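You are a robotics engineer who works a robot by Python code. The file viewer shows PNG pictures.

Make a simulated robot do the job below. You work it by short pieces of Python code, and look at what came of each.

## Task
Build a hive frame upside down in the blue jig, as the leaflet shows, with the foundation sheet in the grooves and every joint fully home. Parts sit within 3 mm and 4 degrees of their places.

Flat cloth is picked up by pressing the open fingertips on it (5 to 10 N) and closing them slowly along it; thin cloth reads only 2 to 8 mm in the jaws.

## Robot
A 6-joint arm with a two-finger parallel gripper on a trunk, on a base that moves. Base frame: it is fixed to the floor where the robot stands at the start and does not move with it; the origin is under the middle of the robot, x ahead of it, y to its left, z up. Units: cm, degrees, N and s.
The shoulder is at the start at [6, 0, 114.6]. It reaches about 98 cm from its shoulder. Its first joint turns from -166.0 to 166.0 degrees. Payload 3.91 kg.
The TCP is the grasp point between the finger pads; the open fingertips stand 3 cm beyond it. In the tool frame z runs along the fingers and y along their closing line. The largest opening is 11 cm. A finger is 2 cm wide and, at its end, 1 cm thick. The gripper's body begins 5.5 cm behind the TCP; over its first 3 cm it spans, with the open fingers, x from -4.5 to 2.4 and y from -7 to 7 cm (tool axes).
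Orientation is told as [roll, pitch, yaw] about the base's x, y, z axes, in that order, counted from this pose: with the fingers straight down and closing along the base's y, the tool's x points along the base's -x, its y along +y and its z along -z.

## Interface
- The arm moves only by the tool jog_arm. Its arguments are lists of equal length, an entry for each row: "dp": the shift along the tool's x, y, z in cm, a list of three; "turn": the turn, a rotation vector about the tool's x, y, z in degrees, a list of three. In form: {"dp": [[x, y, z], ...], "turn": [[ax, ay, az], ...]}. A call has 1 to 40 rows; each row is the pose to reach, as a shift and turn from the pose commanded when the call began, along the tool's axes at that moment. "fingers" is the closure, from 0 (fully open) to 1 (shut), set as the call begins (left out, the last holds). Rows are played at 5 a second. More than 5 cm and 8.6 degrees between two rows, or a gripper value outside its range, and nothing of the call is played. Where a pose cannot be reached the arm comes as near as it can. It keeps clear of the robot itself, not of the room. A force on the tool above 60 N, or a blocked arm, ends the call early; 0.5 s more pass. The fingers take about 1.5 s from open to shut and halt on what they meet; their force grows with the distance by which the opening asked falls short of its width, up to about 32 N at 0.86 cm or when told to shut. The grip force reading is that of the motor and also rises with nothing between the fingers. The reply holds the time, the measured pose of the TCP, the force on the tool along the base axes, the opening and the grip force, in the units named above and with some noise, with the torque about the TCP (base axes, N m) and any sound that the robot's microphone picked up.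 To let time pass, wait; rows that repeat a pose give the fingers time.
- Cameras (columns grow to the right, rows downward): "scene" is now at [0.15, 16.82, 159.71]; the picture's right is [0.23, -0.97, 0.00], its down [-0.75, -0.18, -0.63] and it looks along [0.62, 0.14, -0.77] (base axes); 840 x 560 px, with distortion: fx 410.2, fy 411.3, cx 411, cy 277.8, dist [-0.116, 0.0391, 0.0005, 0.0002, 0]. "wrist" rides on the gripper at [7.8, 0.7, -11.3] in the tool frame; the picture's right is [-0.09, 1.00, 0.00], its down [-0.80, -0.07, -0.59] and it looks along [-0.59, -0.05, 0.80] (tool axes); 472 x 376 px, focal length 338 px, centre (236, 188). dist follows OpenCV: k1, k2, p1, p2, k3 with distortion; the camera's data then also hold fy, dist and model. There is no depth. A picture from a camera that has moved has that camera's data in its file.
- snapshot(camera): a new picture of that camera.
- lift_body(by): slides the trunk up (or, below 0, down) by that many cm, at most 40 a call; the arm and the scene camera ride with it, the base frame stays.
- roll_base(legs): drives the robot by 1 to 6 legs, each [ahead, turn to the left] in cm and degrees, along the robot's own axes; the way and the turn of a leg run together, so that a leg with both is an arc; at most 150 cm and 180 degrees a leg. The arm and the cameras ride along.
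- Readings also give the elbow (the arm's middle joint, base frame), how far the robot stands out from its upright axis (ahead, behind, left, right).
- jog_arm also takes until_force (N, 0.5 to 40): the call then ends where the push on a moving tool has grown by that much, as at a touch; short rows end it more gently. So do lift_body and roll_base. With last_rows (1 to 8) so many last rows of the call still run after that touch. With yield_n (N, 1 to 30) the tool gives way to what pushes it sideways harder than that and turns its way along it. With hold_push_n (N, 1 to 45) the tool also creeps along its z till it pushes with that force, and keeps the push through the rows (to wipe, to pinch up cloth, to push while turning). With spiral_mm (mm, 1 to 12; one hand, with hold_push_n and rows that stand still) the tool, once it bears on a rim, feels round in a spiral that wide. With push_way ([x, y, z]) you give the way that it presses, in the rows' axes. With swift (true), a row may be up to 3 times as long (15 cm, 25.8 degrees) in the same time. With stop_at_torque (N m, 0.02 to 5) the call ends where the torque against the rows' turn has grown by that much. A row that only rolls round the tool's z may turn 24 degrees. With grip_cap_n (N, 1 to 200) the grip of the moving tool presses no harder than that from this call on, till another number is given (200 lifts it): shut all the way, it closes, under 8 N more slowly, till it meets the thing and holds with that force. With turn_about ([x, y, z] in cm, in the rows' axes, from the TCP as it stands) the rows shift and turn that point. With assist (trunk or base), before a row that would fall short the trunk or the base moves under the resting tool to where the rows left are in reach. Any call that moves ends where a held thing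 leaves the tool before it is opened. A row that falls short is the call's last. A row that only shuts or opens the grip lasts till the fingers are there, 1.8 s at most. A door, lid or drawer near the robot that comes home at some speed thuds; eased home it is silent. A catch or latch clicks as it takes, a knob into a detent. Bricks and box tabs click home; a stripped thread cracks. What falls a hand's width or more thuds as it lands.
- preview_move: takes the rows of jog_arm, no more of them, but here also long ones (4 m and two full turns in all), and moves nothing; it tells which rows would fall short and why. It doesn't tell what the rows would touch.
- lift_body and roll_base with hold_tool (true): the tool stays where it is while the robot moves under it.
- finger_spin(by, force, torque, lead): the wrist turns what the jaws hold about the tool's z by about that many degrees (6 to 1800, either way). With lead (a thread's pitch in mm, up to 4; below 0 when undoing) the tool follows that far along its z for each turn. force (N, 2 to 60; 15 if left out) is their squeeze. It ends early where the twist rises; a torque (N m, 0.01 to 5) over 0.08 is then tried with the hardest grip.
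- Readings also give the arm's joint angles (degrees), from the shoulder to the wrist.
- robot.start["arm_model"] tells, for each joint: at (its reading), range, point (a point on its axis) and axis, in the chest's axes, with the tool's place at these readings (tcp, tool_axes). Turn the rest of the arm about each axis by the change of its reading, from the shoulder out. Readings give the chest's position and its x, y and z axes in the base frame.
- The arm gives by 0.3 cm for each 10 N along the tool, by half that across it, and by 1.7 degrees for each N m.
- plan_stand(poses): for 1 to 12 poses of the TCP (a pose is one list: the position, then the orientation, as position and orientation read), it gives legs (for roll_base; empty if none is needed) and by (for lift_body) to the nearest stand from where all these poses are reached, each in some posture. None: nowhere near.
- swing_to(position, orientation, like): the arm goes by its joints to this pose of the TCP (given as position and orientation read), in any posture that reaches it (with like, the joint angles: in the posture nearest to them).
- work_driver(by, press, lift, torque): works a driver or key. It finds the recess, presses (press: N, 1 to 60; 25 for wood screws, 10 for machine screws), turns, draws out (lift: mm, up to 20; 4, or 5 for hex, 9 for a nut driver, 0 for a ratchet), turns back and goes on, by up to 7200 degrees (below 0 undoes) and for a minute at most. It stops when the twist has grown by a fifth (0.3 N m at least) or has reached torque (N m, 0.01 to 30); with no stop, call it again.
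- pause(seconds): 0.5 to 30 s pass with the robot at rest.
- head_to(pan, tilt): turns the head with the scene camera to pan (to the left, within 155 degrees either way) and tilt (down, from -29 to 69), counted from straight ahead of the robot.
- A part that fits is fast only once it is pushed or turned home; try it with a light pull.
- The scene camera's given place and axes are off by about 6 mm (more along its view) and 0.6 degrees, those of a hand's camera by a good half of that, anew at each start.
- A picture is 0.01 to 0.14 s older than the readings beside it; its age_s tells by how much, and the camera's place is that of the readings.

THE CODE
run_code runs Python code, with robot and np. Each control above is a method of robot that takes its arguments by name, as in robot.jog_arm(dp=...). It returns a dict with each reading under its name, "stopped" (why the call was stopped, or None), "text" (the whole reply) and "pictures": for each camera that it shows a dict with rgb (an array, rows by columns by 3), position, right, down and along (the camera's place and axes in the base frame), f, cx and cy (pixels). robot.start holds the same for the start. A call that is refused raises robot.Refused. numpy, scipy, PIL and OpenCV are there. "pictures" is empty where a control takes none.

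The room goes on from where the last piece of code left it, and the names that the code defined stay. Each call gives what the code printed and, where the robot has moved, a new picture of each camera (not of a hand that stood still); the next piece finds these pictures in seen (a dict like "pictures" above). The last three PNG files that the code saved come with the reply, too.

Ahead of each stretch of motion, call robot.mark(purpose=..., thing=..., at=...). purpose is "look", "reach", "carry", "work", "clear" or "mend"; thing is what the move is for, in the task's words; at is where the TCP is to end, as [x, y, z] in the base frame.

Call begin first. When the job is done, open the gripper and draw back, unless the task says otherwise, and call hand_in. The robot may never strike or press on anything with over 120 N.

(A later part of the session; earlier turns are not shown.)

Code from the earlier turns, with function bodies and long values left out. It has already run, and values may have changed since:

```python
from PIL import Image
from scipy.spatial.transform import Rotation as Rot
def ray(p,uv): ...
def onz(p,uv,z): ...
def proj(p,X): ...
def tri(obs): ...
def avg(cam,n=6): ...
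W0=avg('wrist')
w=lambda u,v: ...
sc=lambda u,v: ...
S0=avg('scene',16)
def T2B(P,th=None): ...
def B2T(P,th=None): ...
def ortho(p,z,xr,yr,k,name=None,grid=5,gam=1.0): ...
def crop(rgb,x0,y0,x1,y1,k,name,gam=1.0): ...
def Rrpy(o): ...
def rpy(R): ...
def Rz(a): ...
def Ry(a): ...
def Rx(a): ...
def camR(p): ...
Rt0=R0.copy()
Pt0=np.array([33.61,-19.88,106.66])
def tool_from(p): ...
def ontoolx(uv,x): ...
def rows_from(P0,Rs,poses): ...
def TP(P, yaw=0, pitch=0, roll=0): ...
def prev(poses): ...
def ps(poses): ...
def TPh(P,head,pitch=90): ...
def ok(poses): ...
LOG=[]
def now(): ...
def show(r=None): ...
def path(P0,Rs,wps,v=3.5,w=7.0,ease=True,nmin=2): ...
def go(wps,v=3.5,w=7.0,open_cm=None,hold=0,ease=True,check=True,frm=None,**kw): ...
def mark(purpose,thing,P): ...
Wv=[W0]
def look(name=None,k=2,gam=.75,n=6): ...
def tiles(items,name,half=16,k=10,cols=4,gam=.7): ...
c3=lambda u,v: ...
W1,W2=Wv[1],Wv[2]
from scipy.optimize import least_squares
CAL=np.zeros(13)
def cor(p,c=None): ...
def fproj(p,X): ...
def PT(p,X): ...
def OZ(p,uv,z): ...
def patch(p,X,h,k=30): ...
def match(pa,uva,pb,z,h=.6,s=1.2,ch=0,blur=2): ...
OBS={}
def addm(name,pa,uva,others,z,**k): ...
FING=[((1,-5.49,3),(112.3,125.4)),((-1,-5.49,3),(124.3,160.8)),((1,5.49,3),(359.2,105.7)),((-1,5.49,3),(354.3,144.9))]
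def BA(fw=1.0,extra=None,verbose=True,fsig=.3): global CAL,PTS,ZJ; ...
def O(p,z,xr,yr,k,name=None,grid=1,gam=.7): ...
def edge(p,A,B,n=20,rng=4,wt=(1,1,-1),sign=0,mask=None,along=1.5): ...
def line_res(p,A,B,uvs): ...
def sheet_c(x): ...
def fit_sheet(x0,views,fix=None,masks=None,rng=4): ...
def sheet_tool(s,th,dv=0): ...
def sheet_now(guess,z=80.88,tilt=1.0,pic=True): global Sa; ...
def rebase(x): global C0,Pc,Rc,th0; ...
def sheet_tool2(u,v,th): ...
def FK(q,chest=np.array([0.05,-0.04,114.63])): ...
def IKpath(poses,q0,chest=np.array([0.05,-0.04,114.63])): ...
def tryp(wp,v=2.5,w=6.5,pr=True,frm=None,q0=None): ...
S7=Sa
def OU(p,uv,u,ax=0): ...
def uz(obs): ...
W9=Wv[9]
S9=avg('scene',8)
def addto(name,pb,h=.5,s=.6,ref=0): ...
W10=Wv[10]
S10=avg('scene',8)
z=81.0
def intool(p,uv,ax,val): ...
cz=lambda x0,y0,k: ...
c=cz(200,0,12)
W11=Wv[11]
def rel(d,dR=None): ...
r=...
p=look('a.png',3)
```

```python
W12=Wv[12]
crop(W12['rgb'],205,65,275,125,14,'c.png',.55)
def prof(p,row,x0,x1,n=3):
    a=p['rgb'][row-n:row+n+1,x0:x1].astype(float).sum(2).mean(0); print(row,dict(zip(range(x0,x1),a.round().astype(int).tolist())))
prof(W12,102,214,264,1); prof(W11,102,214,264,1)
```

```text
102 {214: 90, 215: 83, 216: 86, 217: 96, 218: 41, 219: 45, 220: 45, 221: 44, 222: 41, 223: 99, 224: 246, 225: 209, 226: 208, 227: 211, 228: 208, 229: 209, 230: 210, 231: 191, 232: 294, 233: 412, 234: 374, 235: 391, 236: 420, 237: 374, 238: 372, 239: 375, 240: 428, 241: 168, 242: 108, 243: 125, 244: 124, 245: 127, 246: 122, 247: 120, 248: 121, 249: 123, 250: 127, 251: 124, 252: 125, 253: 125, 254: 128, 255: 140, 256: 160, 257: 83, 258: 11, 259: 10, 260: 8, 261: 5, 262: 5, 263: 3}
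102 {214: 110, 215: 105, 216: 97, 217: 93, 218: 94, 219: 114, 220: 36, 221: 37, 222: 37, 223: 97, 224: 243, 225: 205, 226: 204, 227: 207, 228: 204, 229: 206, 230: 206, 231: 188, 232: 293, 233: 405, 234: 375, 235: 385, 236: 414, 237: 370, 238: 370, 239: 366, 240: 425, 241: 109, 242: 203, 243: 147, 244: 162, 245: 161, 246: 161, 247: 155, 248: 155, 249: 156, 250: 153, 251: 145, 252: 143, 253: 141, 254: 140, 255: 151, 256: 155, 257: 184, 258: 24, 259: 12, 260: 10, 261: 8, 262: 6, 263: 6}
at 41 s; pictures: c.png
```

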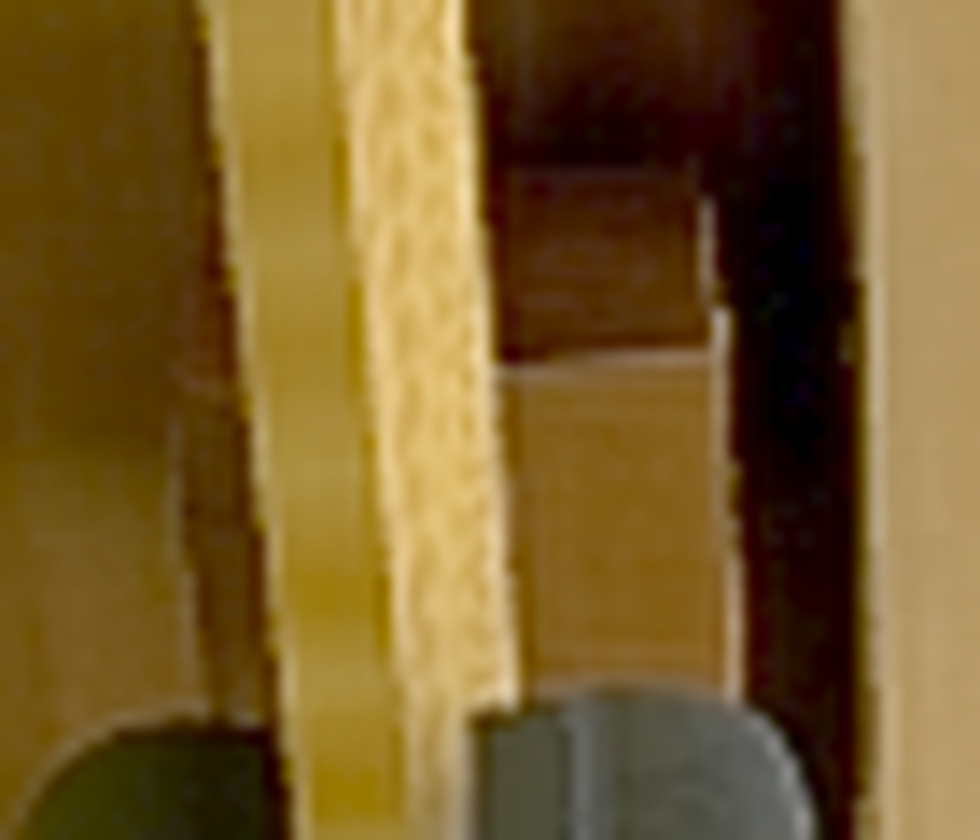

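```python
r=go([rel([.13,0,.05]),rel([.14,0,-.2]),rel([.14,0,-1.2])],v=.15,ease=False,until_force=3.5)
p=look(); prof(p,104,214,264,1)
```

```text
TCP(table) [73.98 13.21 94.05] x [-0.0046, -1.0, -0.0052] z [-0.0002, 0.0052, -1.0]
  read [74.04 13.31 93.88] [0.0, -0.3, 70.8] F [-0.38  0.82  1.6 ] M [0.082, 0.007, 0.01] w 0.26 ff 32.1 stopped stopped in row 5: the force on the tool changed by as much as was asked; the commanded pose now lies on the row's line, as far along as the tool got t 42.5
  q [9.4, 59.2, 0.0, 64.5, 0.3, 56.2, -80.5] chest [0.05, -0.04, 114.63] {"joints allow a turn about the tool's z of": [250.0, -90.0], 'stopped in row 5': "the force on the tool changed by as much as was asked; the commanded pose now lies on the row's line, as far along as the tool got"}
wrist view 13
104 {214: 111, 215: 106, 216: 102, 217: 99, 218: 96, 219: 102, 220: 109, 221: 65, 222: 17, 223: 44, 224: 263, 225: 208, 226: 204, 227: 205, 228: 204, 229: 204, 230: 206, 231: 195, 232: 241, 233: 434, 234: 390, 235: 353, 236: 410, 237: 401, 238: 373, 239: 387, 240: 496, 241: 85, 242: 43, 243: 96, 244: 205, 245: 113, 246: 127, 247: 129, 248: 133, 249: 133, 250: 137, 251: 134, 252: 137, 253: 135, 254: 139, 255: 140, 256: 142, 257: 150, 258: 171, 259: 213, 260: 79, 261: 11, 262: 9, 263: 5}
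at 42 s; pictures: scene, wrist
```

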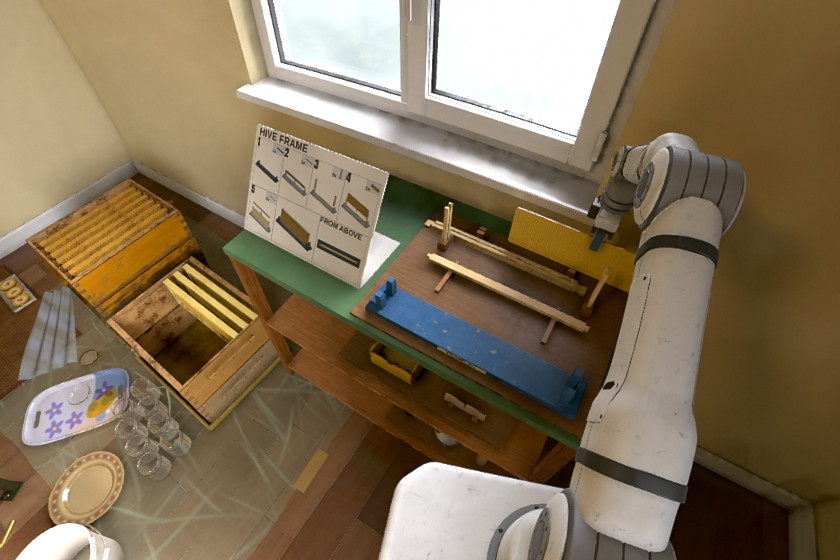

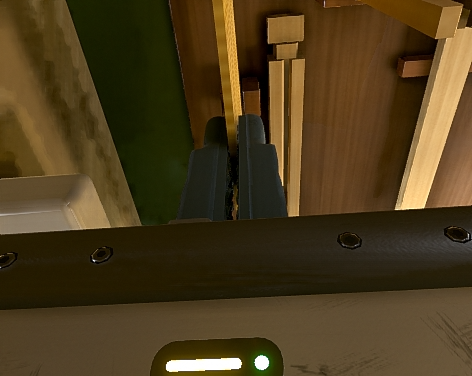

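```python
r=go([rel([-.17,0,0])],v=.03,ease=False,hold=3,hold_push_n=2.5)
p=look(); prof(p,106,214,264,1)
```

```text
TCP(table) [73.78 13.24 93.49] x [-0.0055, -1.0, -0.0016] z [-0.0002, 0.0016, -1.0]
  read [73.77 13.27 93.42] [0.0, -0.2, 70.8] F [ 0.29 -0.22 -1.2 ] M [-0.006, -0.013, 0.01] w 0.26 ff 32.0 stopped None t 44.8
  q [9.4, 59.4, 0.0, 65.0, 0.2, 55.6, -80.4] chest [0.08, -0.04, 114.63] {'mean force': [0.04, 0.13, -0.99], "joints allow a turn about the tool's z of": [250.0, -90.0]}
wrist view 14
106 {214: 89, 215: 78, 216: 80, 217: 88, 218: 55, 219: 45, 220: 47, 221: 51, 222: 49, 223: 48, 224: 209, 225: 202, 226: 192, 227: 191, 228: 190, 229: 189, 230: 192, 231: 184, 232: 189, 233: 434, 234: 336, 235: 341, 236: 397, 237: 388, 238: 349, 239: 365, 240: 416, 241: 189, 242: 105, 243: 118, 244: 124, 245: 129, 246: 127, 247: 127, 248: 125, 249: 123, 250: 126, 251: 126, 252: 128, 253: 130, 254: 132, 255: 141, 256: 158, 257: 206, 258: 80, 259: 7, 260: 2, 261: 0, 262: 0, 263: 1}
at 45 s; pictures: scene, wrist
```

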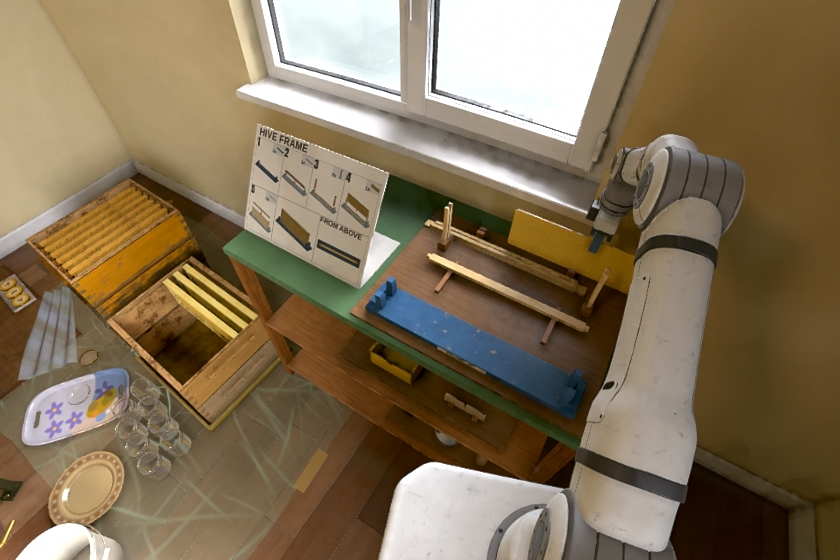

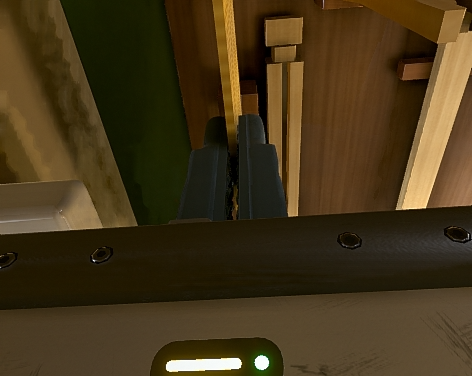

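```python
r=go([rel([.03,-.5,-.8]),rel([.03,-3.1,-2.0]),rel([.03,-3.6,-2.4]),rel([.03,-3.6,-3.2])],v=.3,until_force=4)
p=look('a.png',3)
```

```text
TCP(table) [73.9   9.7  91.05] x [-0.0055, -1.0, 0.0013] z [0.0004, -0.0013, -1.0]
  read [73.74  9.74 91.04] [0.0, 0.1, 70.8] F [ 0.07 -0.51 -1.6 ] M [-0.019, 0.025, 0.0] w 0.26 ff 31.9 stopped stopped in row 19: the force on the tool changed by as much as was asked; the commanded pose now lies on the row's line, as far along as the tool got t 49.1
  q [12.2, 60.9, 0.0, 66.2, -0.1, 52.9, -83.0] chest [0.07, -0.04, 114.62] {"joints allow a turn about the tool's z of": [250.0, -90.0], 'stopped in row 19': "the force on the tool changed by as much as was asked; the commanded pose now lies on the row's line, as far along as the tool got"}
wrist view 15
at 49 s; pictures: scene, wrist, a.png
```

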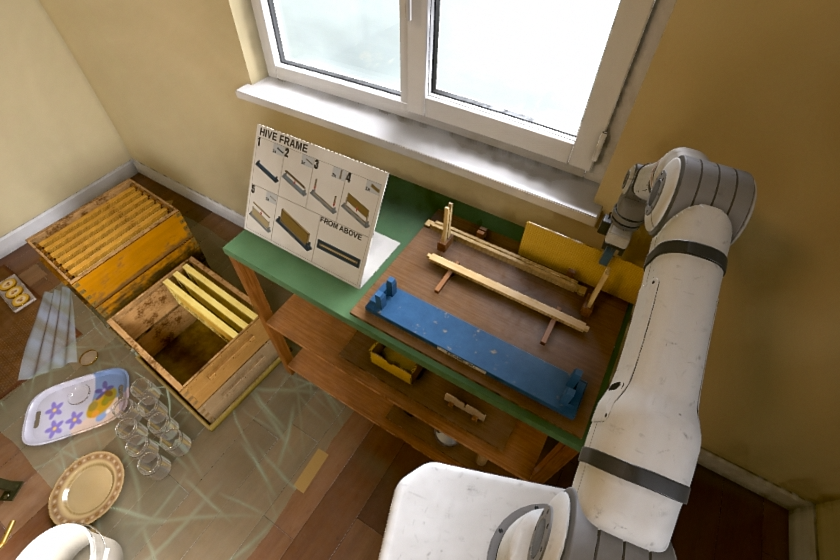

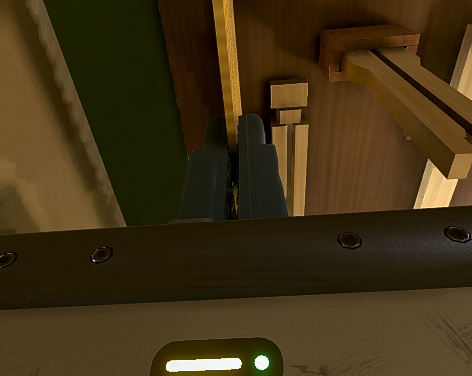

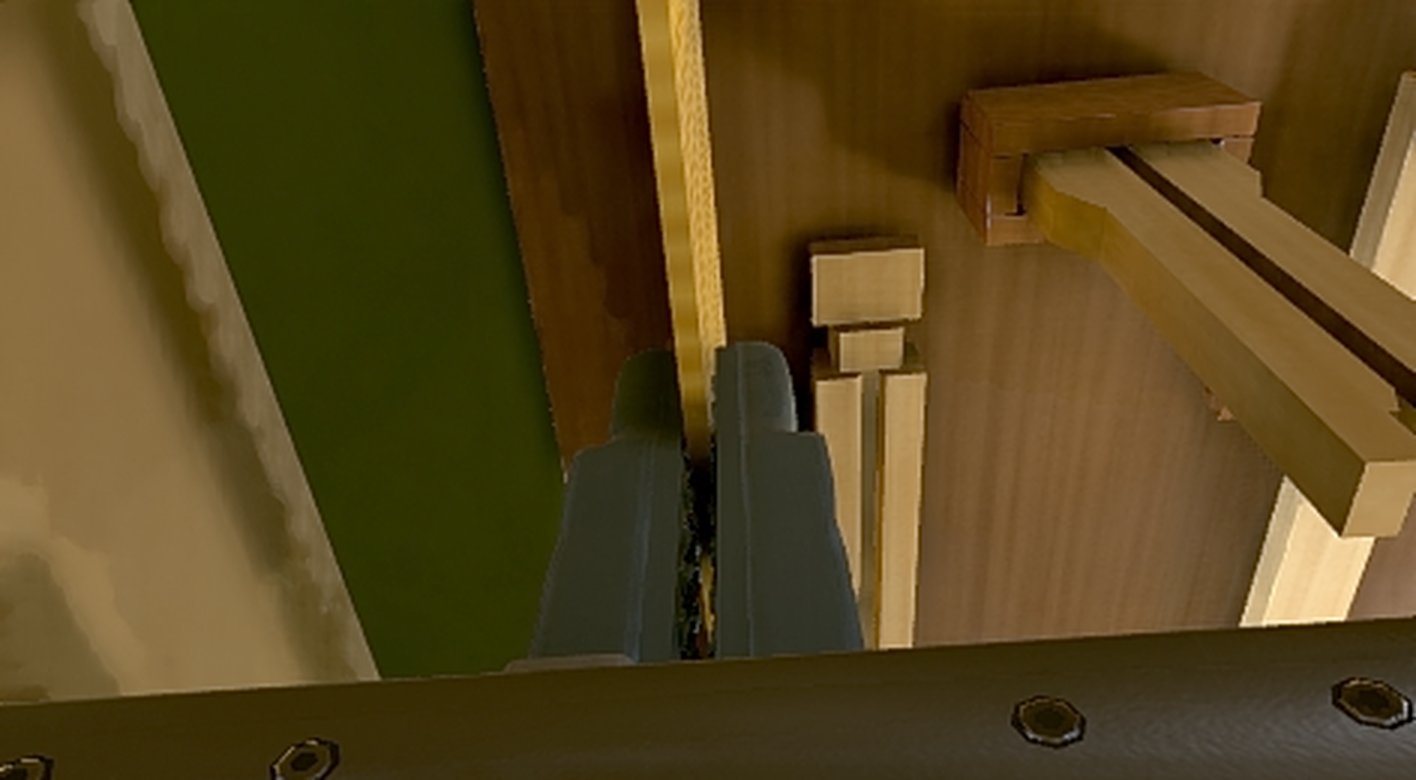

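```python
W15=Wv[15]
mark('clear','foundation sheet',[73.8,9.7,96])
r=robot.jog_arm(dp=[[0,0,0]],turn=[[0,0,0]],fingers=1-4.4/11); LOG.append(r); show(r)
W16=look()
mark('reach','top bar',[70.4,33.7,82])
r=go([TP([73.8,10,94.5],89.7),TP([72.5,14,97],89.7),TP([70.8,26,97],89.7)],v=2.5); W17=look('a.png',3)
S17=avg('scene',8)
O(S17,78.6,(60,95),(-5,62),20,'b.png',2);
```

```text
TCP(table) [73.8   9.75 90.76] x [-0.0067, -1.0, 0.0016] z [0.0016, -0.0016, -1.0]
  read [73.74  9.77 90.89] [0.0, 0.1, 70.8] F [-0.    0.32  0.4 ] M [0.009, 0.003, -0.01] w 4.38 ff 0.1 stopped None t 50.1
  q [12.2, 60.8, 0.0, 66.4, -0.1, 52.7, -83.0] chest [0.07, -0.04, 114.63] {'mean force': [0.24, 0.05, -0.6], "joints allow a turn about the tool's z of": [250.0, -90.0]}
wrist view 16
TCP(table) [70.8  25.85 97.22] x [-0.0054, -1.0, 0.0033] z [0.0014, -0.0033, -1.0]
  read [70.84 25.83 97.21] [0.0, 0.1, 70.8] F [0.5  0.38 0.3 ] M [-0.019, -0.006, 0.0] w 4.38 ff 0.2 stopped None t 52.8
  q [-1.5, 56.8, 0.0, 63.9, -0.1, 59.3, -69.3] chest [0.06, -0.03, 114.63] {"joints allow a turn about the tool's z of": [240.0, -100.0]}
wrist view 17
at 53 s; pictures: scene, wrist, a.png, b.png
```

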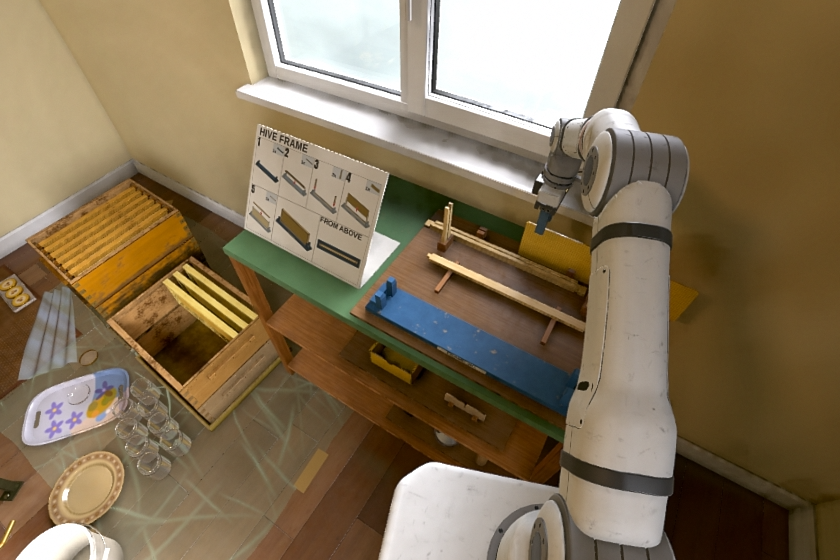

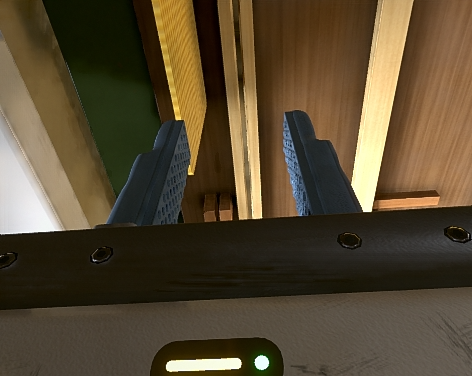

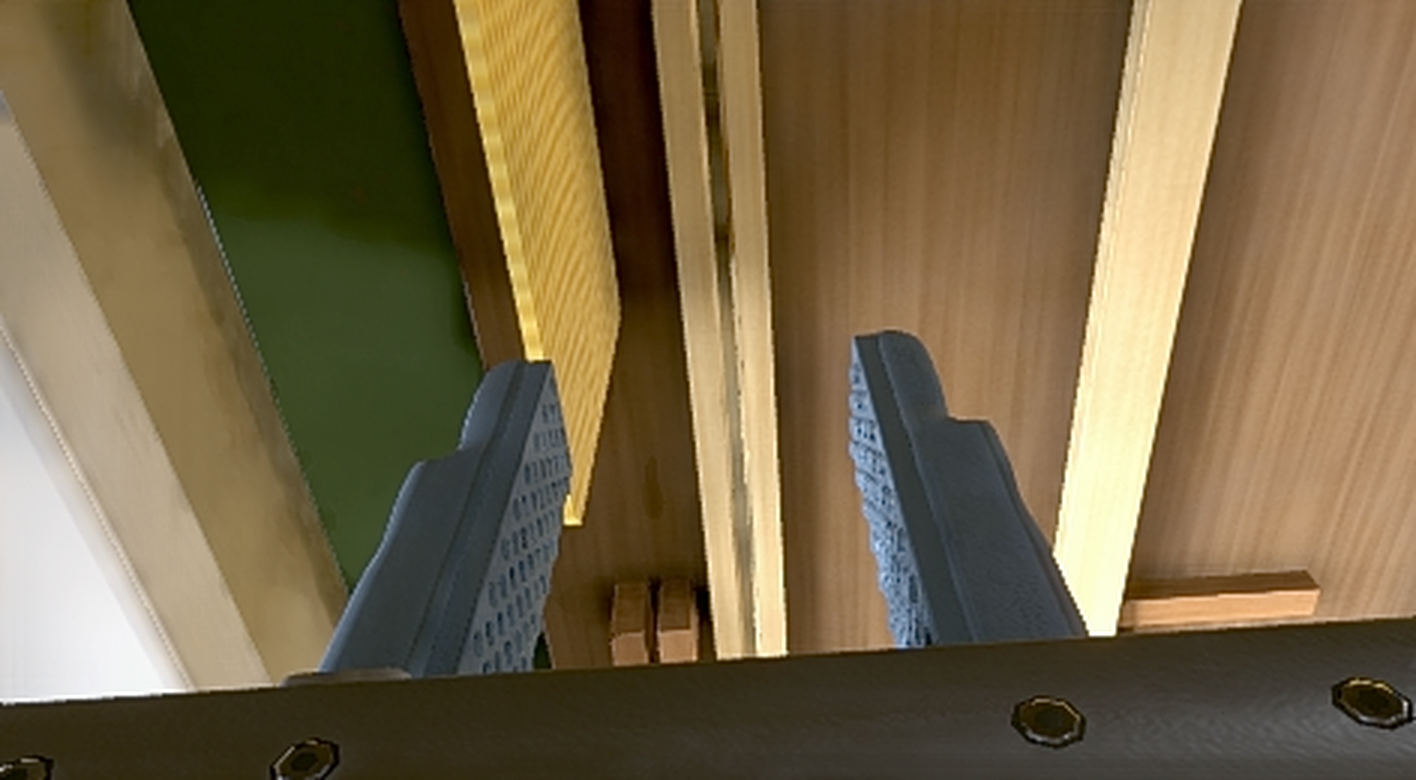

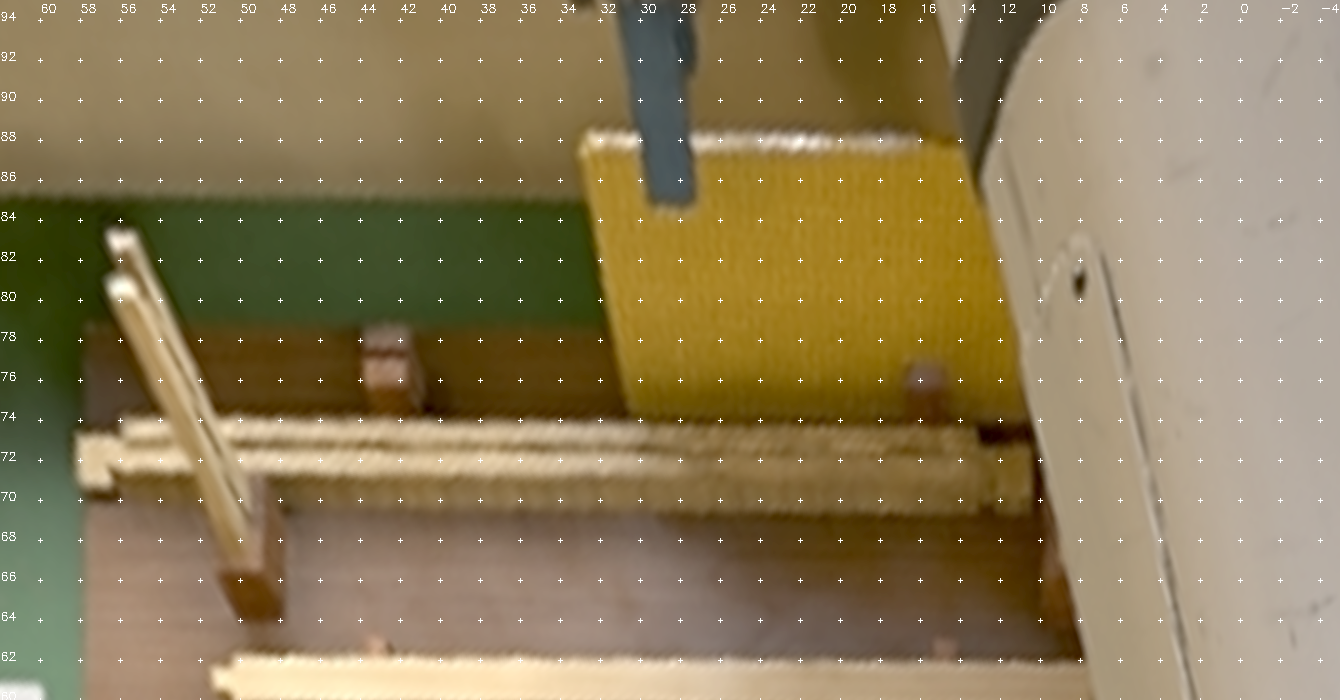

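```python
picks=[(W12,c3(793,46),'lugF'),(W12,c3(901,41),'lugN'),(W12,c3(800,181),'bodyF'),(W12,c3(905,174),'bodyN'),
(W15,c3(812,256),'lugF'),(W15,c3(923,248),'lugN'),(W15,c3(817,379),'bodyF'),(W15,c3(926,373),'bodyN'),
(W10,c3(785,18),'bodyF'),(W10,c3(861,12),'bodyN'),(W10,c3(765,82),'rackRn'),(W12,c3(770,269),'rackRn'),
(W10,c3(1079,60),'railRl'),(W12,c3(1197,232),'railRl'),(W1,c3(757,627),'railRl'),(W2,c3(476,626),'railRl'),
(W9,c3(473,414),'railLl'),(W2,c3(1083,593),'railLl'),(W9,c3(196,392),'rackLn'),(W17,c3(697,630),'rackLn')]
tiles(picks,'a.png',half=12,k=11,cols=4)
crop(W9['rgb'],280,165,360,220,14,'b.png',.7)
```

```text
at 53 s; pictures: a.png, b.png
```

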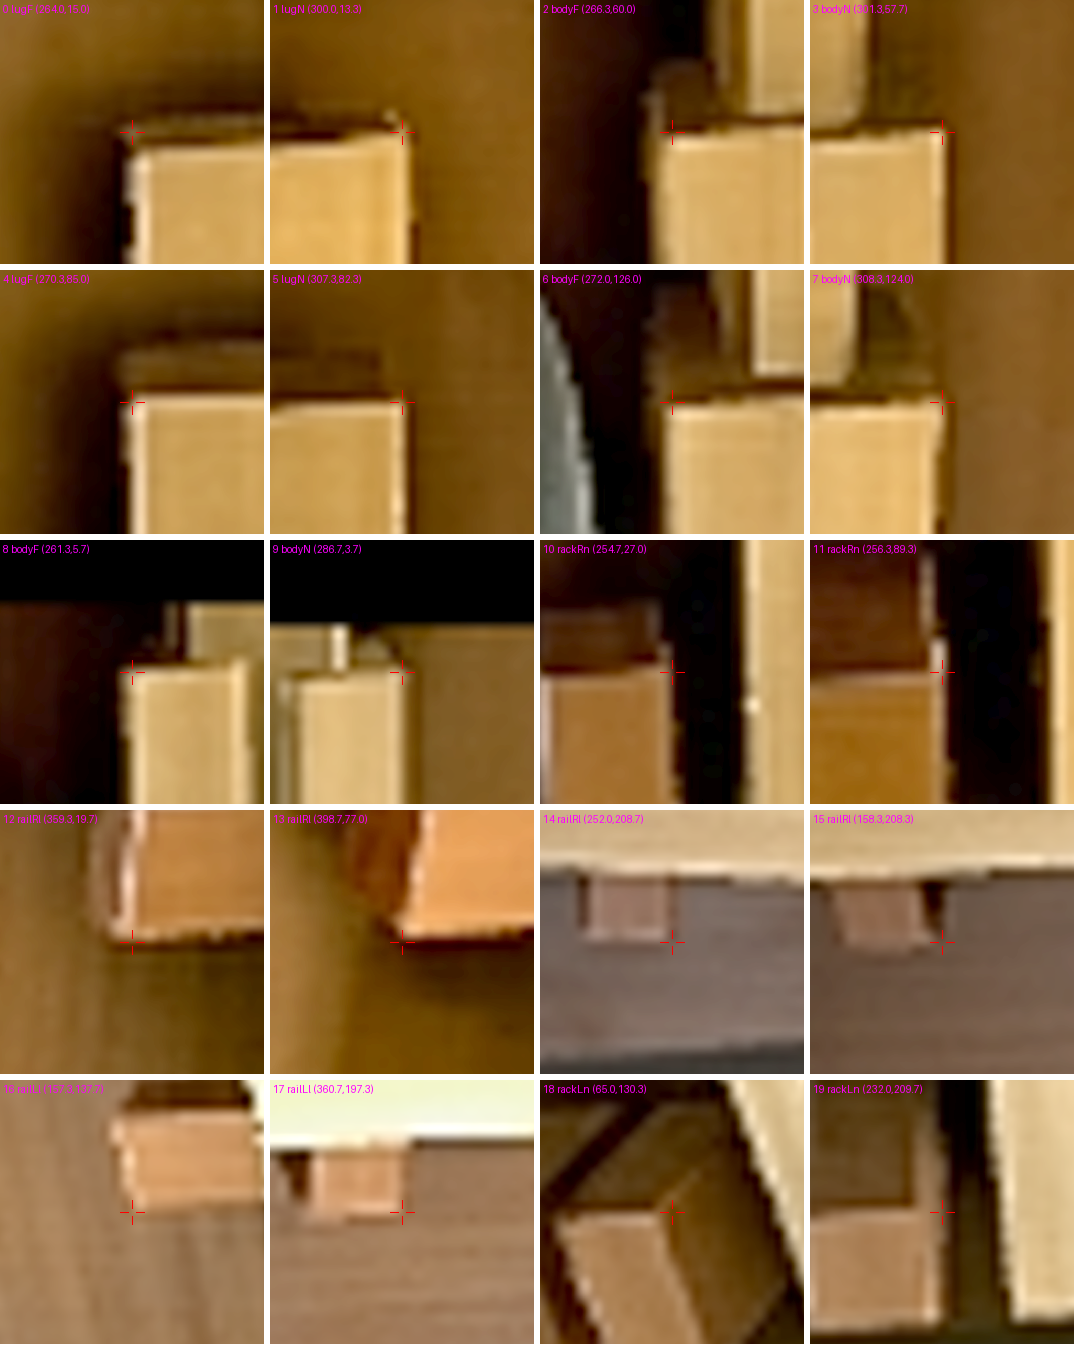

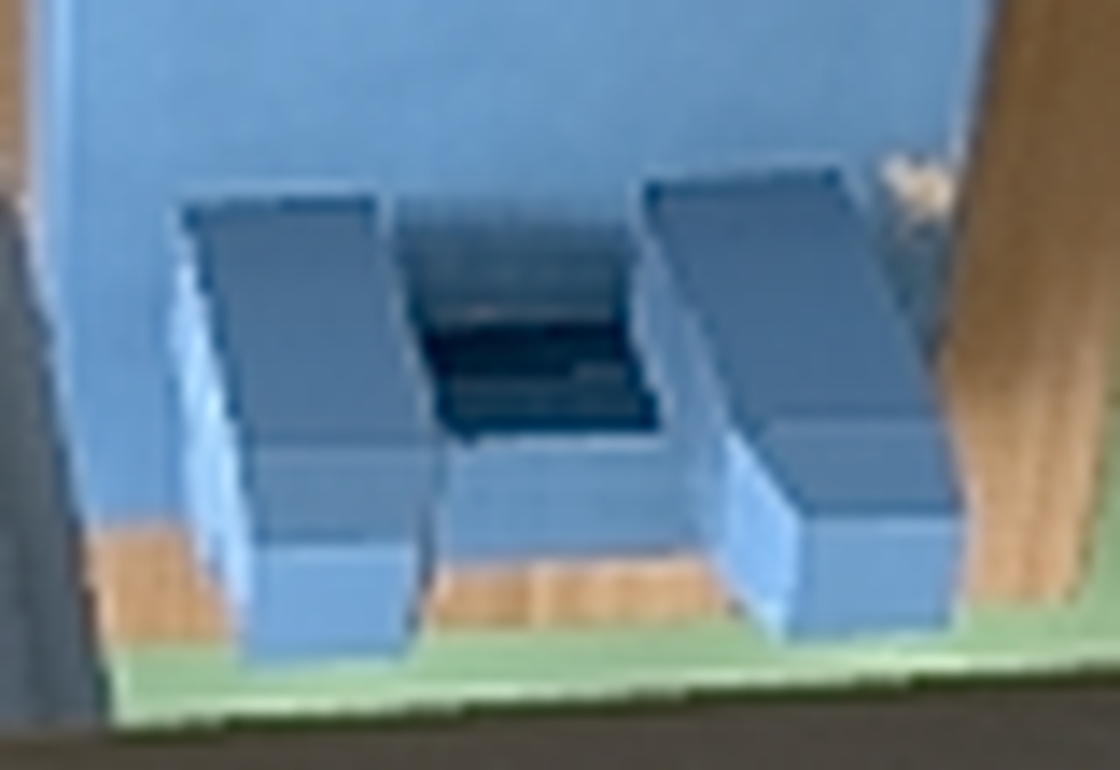

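```python
corr=[(0,1.3),(.5,-.3),(-.6,.1),(.3,-.7),(-.6,-.6),(.4,-.1),(-.6,0),(0,0),(-.5,-.2),(.3,0),(-.1,-.6),(0,-.1),(-1.6,-.1),(-.3,-.5),(-.1,-.2),(-1.0,.4),(-.4,-.5),(.1,.2),(-1.6,0),(-.3,-.4)]
for (p,uv,n),d in zip(picks,corr): OBS.setdefault(n,[]).append((p,np.array(uv)+d))
c=cz(280,165,14)
OBS['j_k']=[(W9,np.array(c(920,188)))]; PTS['j_k']=OZ(W9,c(920,188),80.5); addto('j_k',S9)
VC={}
_cor0=cor
def cor(p,c=None,d=None):
    q=_cor0(p,c); d=VC.get(id(p)) if d is None else d
    if d is not None:
        q['position']=q['position']+d[:3]; R=Rot.from_rotvec(d[3:],degrees=True).as_matrix()
        for k in('right','down','along'): q[k]=R@q[k]
    return q
def BA(fw=.7,verbose=True):
    global CAL,PTS,ZJ
    names=[n for n in OBS if len(OBS[n])>1]; X0=np.array([tri([(cor(p),uv) for p,uv in OBS[n]])[0] for n in names])
    views={id(p):p for n in names for p,uv in OBS[n]}; wv=[k for k,p in views.items() if 'dist' not in p]; nv=len(wv)
    def res(x,det=False):
        c=x[:13]; zj=x[13]; D=x[14:14+6*nv].reshape(-1,6); X=x[14+6*nv:].reshape(-1,3); dd=dict(zip(wv,D))
        cv={k:cor(p,c,dd.get(k)) for k,p in views.items()}; r=[]
        for n,Xi in zip(names,X):
            e=[fproj(cv[id(p)],Xi)[0]-uv for p,uv in OBS[n]]
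            if det: print(n,B2T(Xi),np.round(np.concatenate(e),1))
            r+= [np.concatenate(e)/.4]
            if n.startswith('j_'): r.append([(Xi[2]-zj)/.02])
        q=_cor0(W0,c); e=np.concatenate([fproj(q,Pt0+Rt0@np.array(a))[0]-b for a,b in FING]); r.append(e*fw)
        if det: print('fingers',e); print(D)
        r.append(c/np.array([.35,.35,.35,.35,.35,.35,.8,.8,.8,.6,.6,.6,.3])); r.append((D/np.array([.06,.06,.08,.06,.06,.06])).ravel()); r.append([(zj-80.56)/.05])
        return np.concatenate(r)
    s=least_squares(res,np.r_[CAL,80.5,np.zeros(6*nv),X0.ravel()],loss='soft_l1',f_scale=2)
    CAL=s.x[:13]; ZJ=s.x[13]; PTS=dict(zip(names,B2T(s.x[14+6*nv:].reshape(-1,3)))); VC.update(zip(wv,s.x[14:14+6*nv].reshape(-1,6)))
    if verbose: res(s.x,True)
    print('CAL',CAL,'ZJ',ZJ,'\nsd',np.sqrt(np.diag(np.linalg.inv(s.jac.T@s.jac)))[:14],'cost',s.cost)
# rack block tops seen by scene and wrist (centres of the near cheeks)
OBS['rackRc']=[(W10,PT(W10,[72.97,15.62,81])[0]),(W11,np.array(cz(190,40,10)(597,590))),(S10,PT(S10,[73.86,15.72,81])[0])]
OBS['rackLc']=[(W9,PT(W9,[73.58,41.92,81])[0]),(S10,PT(S10,[73.98,42.02,81])[0])]
BA()
```

```text
j_k [379.37 311.55] 0.92 [ 0.13 -0.13]
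j_a [37.67 16.82 80.53] [-0.  -0.1 -0.   0.1 -0.   0.1 -0.1  0. ]
j_b [38.35 21.51 80.53] [-0.  -0.   0.1 -0.   0.2 -0.1]
j_c [39.79 26.91 80.53] [-0.1  0.1  0.  -0.  -0.2  0. ]
j_d [39.29 30.52 80.53] [-0.   0.   0.1 -0.1 -0.1 -0. ]
j_e [37.8  32.38 80.53] [ 0.1  0.1  0.  -0.1 -0.1  0.1 -0.1 -0.1]
j_f [41.12 35.34 80.53] [ 0.1  0.1  0.  -0.1  0.   0.1  0.  -0.1]
j_g [42.11 38.22 80.53] [ 0.   0.1 -0.   0.1  0.1  0. ]
j_h [39.23 41.29 80.53] [ 0.1  0.1  0.   0.   0.1 -0.1]
j_i [41.44 47.46 80.53] [ 0.   0.   0.1 -0.3  0.2 -0. ]
j_j [37.36 12.13 80.53] [-0.1 -0.   0.1  0.1 -0.   0. ]
board [34.14 -0.02 78.8 ] [-0.1 -0.1 -0.1 -0.3]
j_fr [45.59  2.91 80.53] [ 0.1  0.   0.3 -0. ]
lugF [71.6  10.4  79.64] [-0.3  0.   0.3 -0. ]
lugN [69.16 10.37 79.95] [ 0.3 -0.  -0.3  0. ]
bodyF [71.65 13.02 80.56] [-0.3 -0.1  0.2  0.1  0.1  0.1]
bodyN [69.12 13.06 80.61] [ 0.2  0.3 -0.1 -0.1 -0.1 -0.2]
rackRn [72.44 14.59 81.84] [-0.1  0.   0.1 -0. ]
railRl [61.84 15.3  79.89] [ 0.1  0.1  0.  -0.1 -0.4  0.3  0.4 -0.2]
railLl [62.16 43.35 79.76] [-0.   0.3 -0.3 -0.1]
rackLn [72.58 40.56 81.74] [ 0.  -0.1 -0.   0.1]
j_k [37.65 50.9  80.54] [-0.2 -0.2 -0.4  0.1]
rackRc [73.05 15.56 81.73] [-0.   0.1  0.   0.   0.2  0.2]
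rackLc [73.3  41.66 81.58] [-0.   0.1  0.1  0.1]
fingers [ 0.69 -0.9   0.89  1.09 -0.95 -0.67 -1.47  0.28]
[[ 0.03 -0.   -0.02  0.01  0.01 -0.02]
 [ 0.01  0.02  0.03  0.02 -0.01 -0.  ]
 [-0.02 -0.01  0.05 -0.01  0.   -0.  ]
 [-0.02 -0.05 -0.04 -0.04 -0.    0.03]
 [ 0.    0.02  0.04  0.01 -0.    0.  ]
 [-0.03 -0.01 -0.04 -0.01  0.01  0.01]
 [ 0.02  0.01  0.02  0.01 -0.01 -0.  ]
 [ 0.01  0.01  0.02  0.01 -0.01 -0.  ]
 [-0.    0.    0.    0.    0.    0.  ]]
CAL [-0.62 -0.07  0.23  0.1   0.39 -0.16  0.26  0.16  0.75 -0.23  0.22 -0.43  0.03] ZJ 80.53264315667451 
sd [0.07 0.06 0.09 0.12 0.15 0.1  0.39 0.51 0.35 0.29 0.28 0.17 0.27 0.05] cost 15.132288805367633
at 53 s; pictures: none, as the robot has not moved
```

```python
Image.fromarray(np.vstack([np.hstack([O(p,80.56,(36,47),(2,9),50) for p in (W0,W1,W2,S0)]),np.hstack([O(p,80.56,(36,47),(48,55),50) for p in (W9,W2,S9,S0)])])).save('a.png')
Image.fromarray(np.vstack([np.hstack([O(p,z,(67,73),(9,15),55) for p in (W12,W15,S7)]+[O(S7,z,(67,73),(53,59),55)]) for z in (79.6,80.6)])).save('b.png')
```

```text
at 53 s; pictures: a.png, b.png
```

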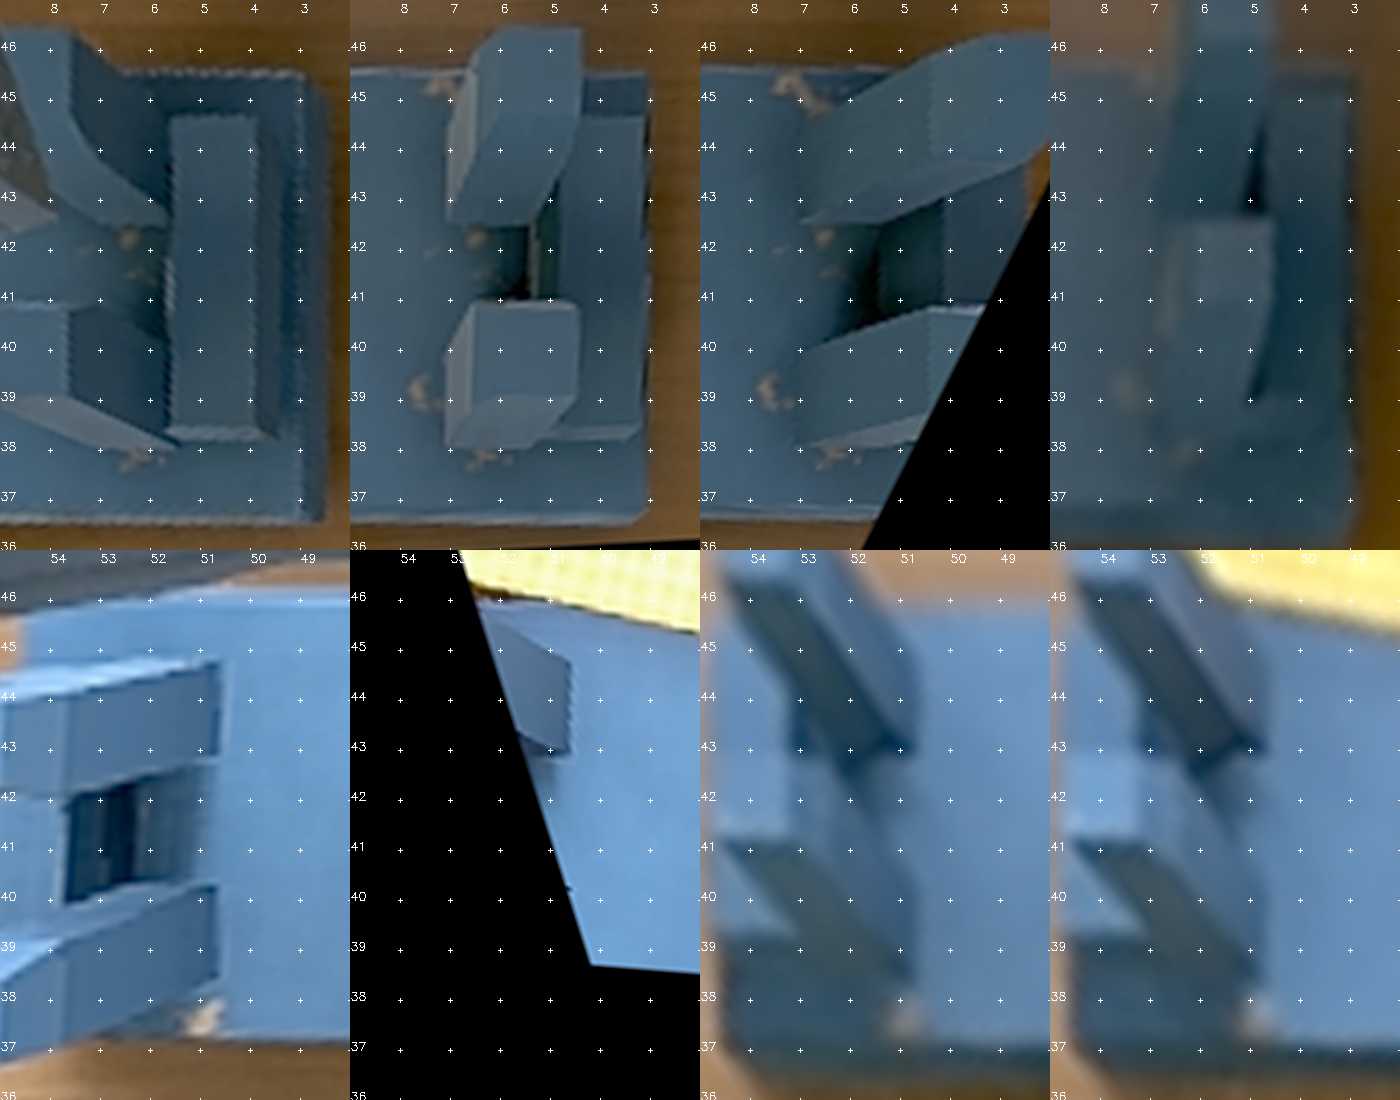

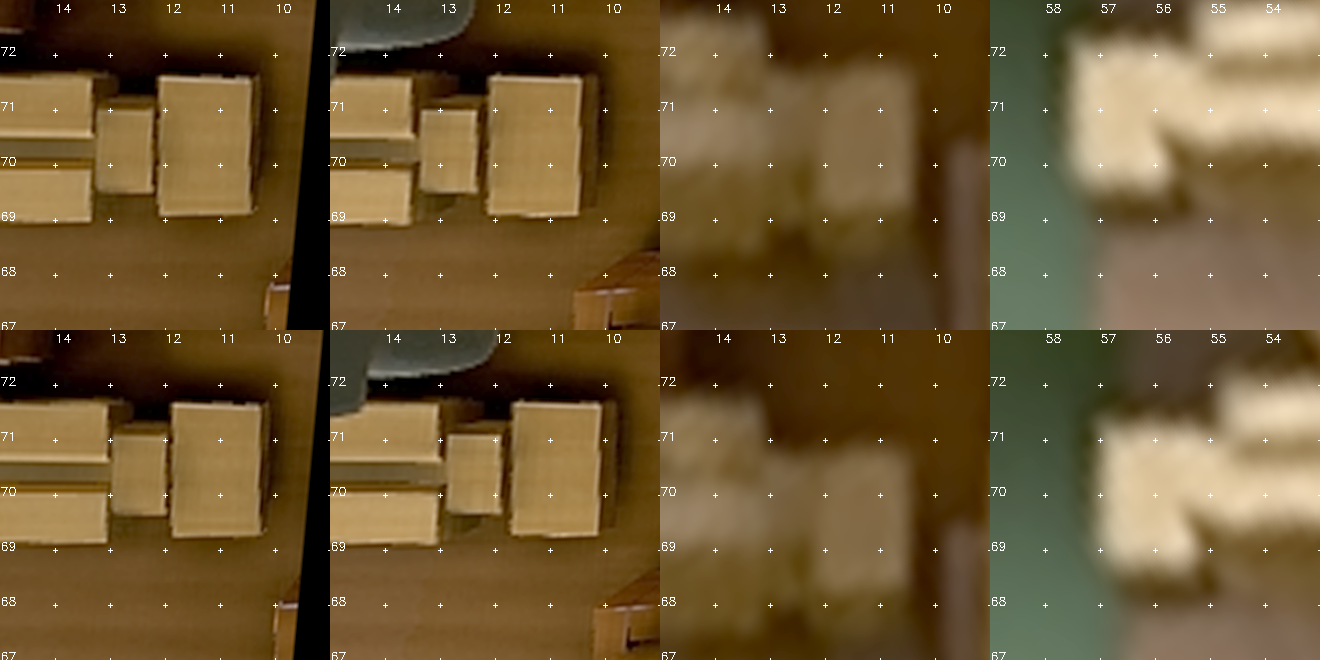

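```python
YAW=89.5
print('sheet left end',OZ(W17,c3(575,524),90.25))
r=go([TP([70.6,32.6,95.7],YAW),TP([70.55,33.85,91],YAW),TP([70.55,33.85,84.6],YAW)],v=2.2); W18=look('a.png',3)
def bar_u(p,z,u0,hw,v0,v1,wt=(1,1,1)):
    out=[]
    for s in(-1,1):
        e=edge(p,[u0+s*hw,v0,z],[u0+s*hw,v1,z],14,7,wt,mask=None); X=np.array([OZ(p,a,z) for a in e]); k=np.polyfit(X[:,1]-(v0+v1)/2,X[:,0],1); out.append(k)
    print('edges',out[0][1].round(2),out[1][1].round(2),'mid',((out[0][1]+out[1][1])/2).round(2),'at v',(v0+v1)/2,'yaw',-np.degrees([out[0][0],out[1][0]]))
bar_u(W18,80.6,70.53,1.25,29.2,38)
```

```text
sheet left end [74.09 30.43 90.25]
TCP(table) [70.3  33.77 84.48] x [-0.0051, -1.0, -0.0051] z [-0.0056, 0.0051, -1.0]
  read [70.24 33.83 84.46] [0.3, -0.2, 70.8] F [ 0.38 -0.82 -0.3 ] M [-0.019, 0.025, 0.06] w 4.38 ff 0.0 stopped None t 55.4
  q [-7.4, 73.2, 0.0, 50.9, 0.5, 56.0, -63.7] chest [0.07, -0.04, 114.63] {"joints allow a turn about the tool's z of": [230.0, -100.0]}
wrist view 18
edges 69.29 71.81 mid 70.55 at v 33.6 yaw [-0.57 -0.57]
at 55 s; pictures: scene, wrist, a.png
```

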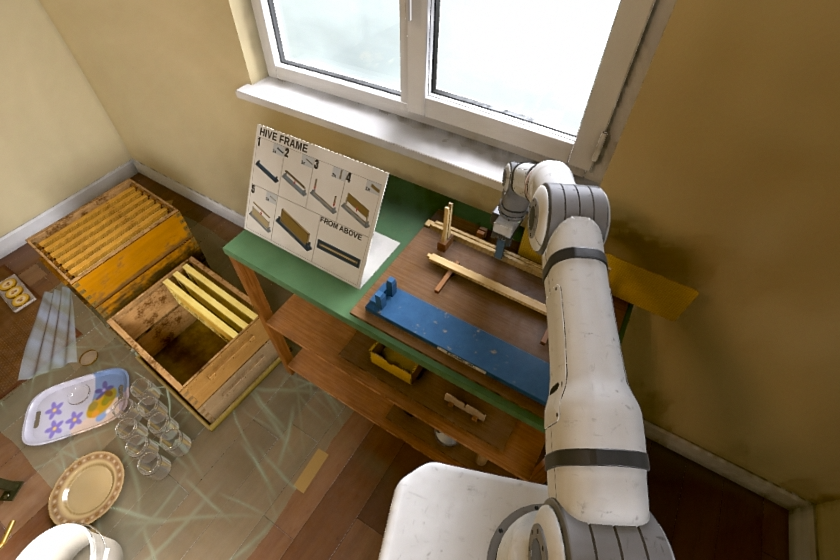

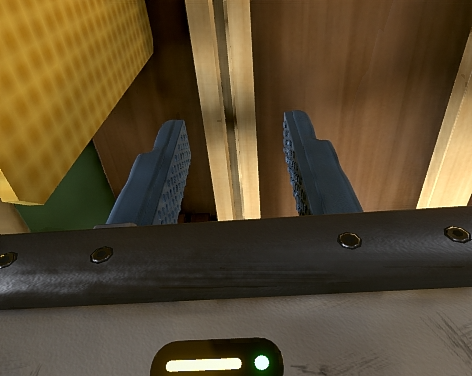

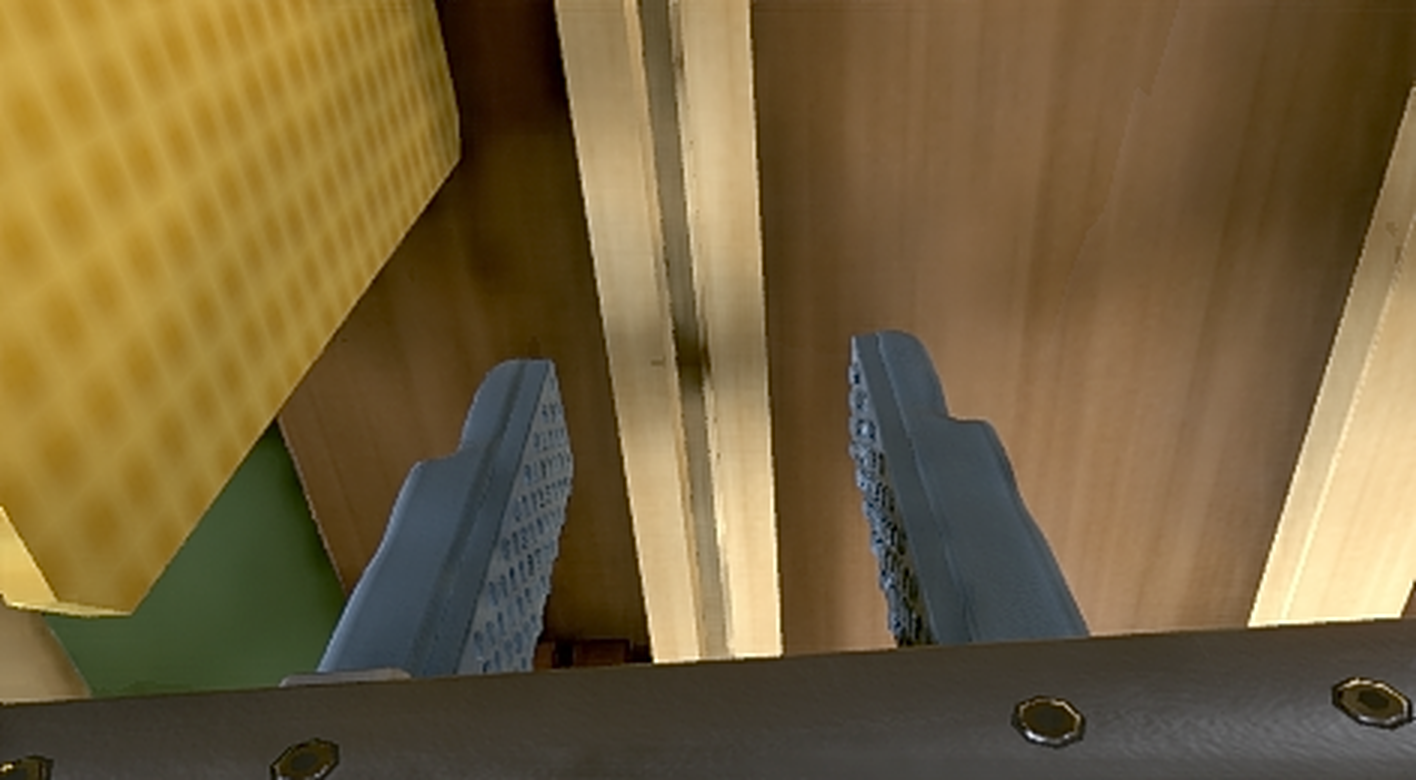

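```python
YAW=89.45
r=go([TP([70.55,33.85,82.05],YAW)],v=.6,until_force=8)
assert r['stopped'] is None
def grip(f=1.0,**k):
    r=robot.jog_arm(dp=[[0,0,0]],turn=[[0,0,0]],fingers=f,**k); LOG.append(r); show(r); return r
r=grip(); Pg1,Rg1=now(); Pg1r=np.array(r['position']); W19=look('a.png',3)
mark('carry','top bar',[41.45,28.85,83.9])
r=go([TP([70.65,33.9,87],YAW),TP([70.7,33.9,93],YAW)],v=1.5); W20=look('b.png',3)
```

```text
TCP(table) [70.7  33.96 82.22] x [-0.0078, -1.0, 0.002] z [0.0003, -0.002, -1.0]
  read [70.66 33.92 82.2 ] [0.1, 0.0, 70.9] F [-0.51  0.25 -0.4 ] M [0.003, -0.009, -0.02] w 4.38 ff 0.1 stopped None t 57.2
  q [-7.5, 76.3, 0.0, 47.9, -0.1, 55.9, -63.3] chest [0.08, -0.03, 114.63] {"joints allow a turn about the tool's z of": [230.0, -110.0]}
TCP(table) [70.73 33.89 82.17] x [-0.0064, -1.0, 0.0042] z [-0.0003, -0.0042, -1.0]
  read [70.71 33.93 82.19] [0.1, 0.1, 70.9] F [-0.04  0.73  0.8 ] M [-0.016, 0.016, -0.03] w 2.48 ff 32.0 stopped None t 58.6
  q [-7.5, 76.4, 0.0, 47.7, -0.1, 56.1, -63.3] chest [0.08, -0.04, 114.63] {'mean force': [0.29, -0.28, -0.03], "joints allow a turn about the tool's z of": [230.0, -110.0]}
wrist view 19
TCP(table) [70.68 33.96 93.19] x [-0.0151, -0.9999, 0.0024] z [-0.0005, -0.0024, -1.0]
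  read [70.66 33.91 92.98] [0.0, 0.1, 70.4] F [ 0.51 -0.25 -1.  ] M [-0.016, 0.016, 0.01] w 2.48 ff 32.3 stopped None t 61.0
  q [-7.5, 65.5, 0.0, 52.5, -0.1, 62.0, -62.8] chest [0.08, -0.04, 114.63] {"joints allow a turn about the tool's z of": [230.0, -110.0]}
wrist view 20
at 61 s; pictures: scene, wrist, a.png, b.png
```

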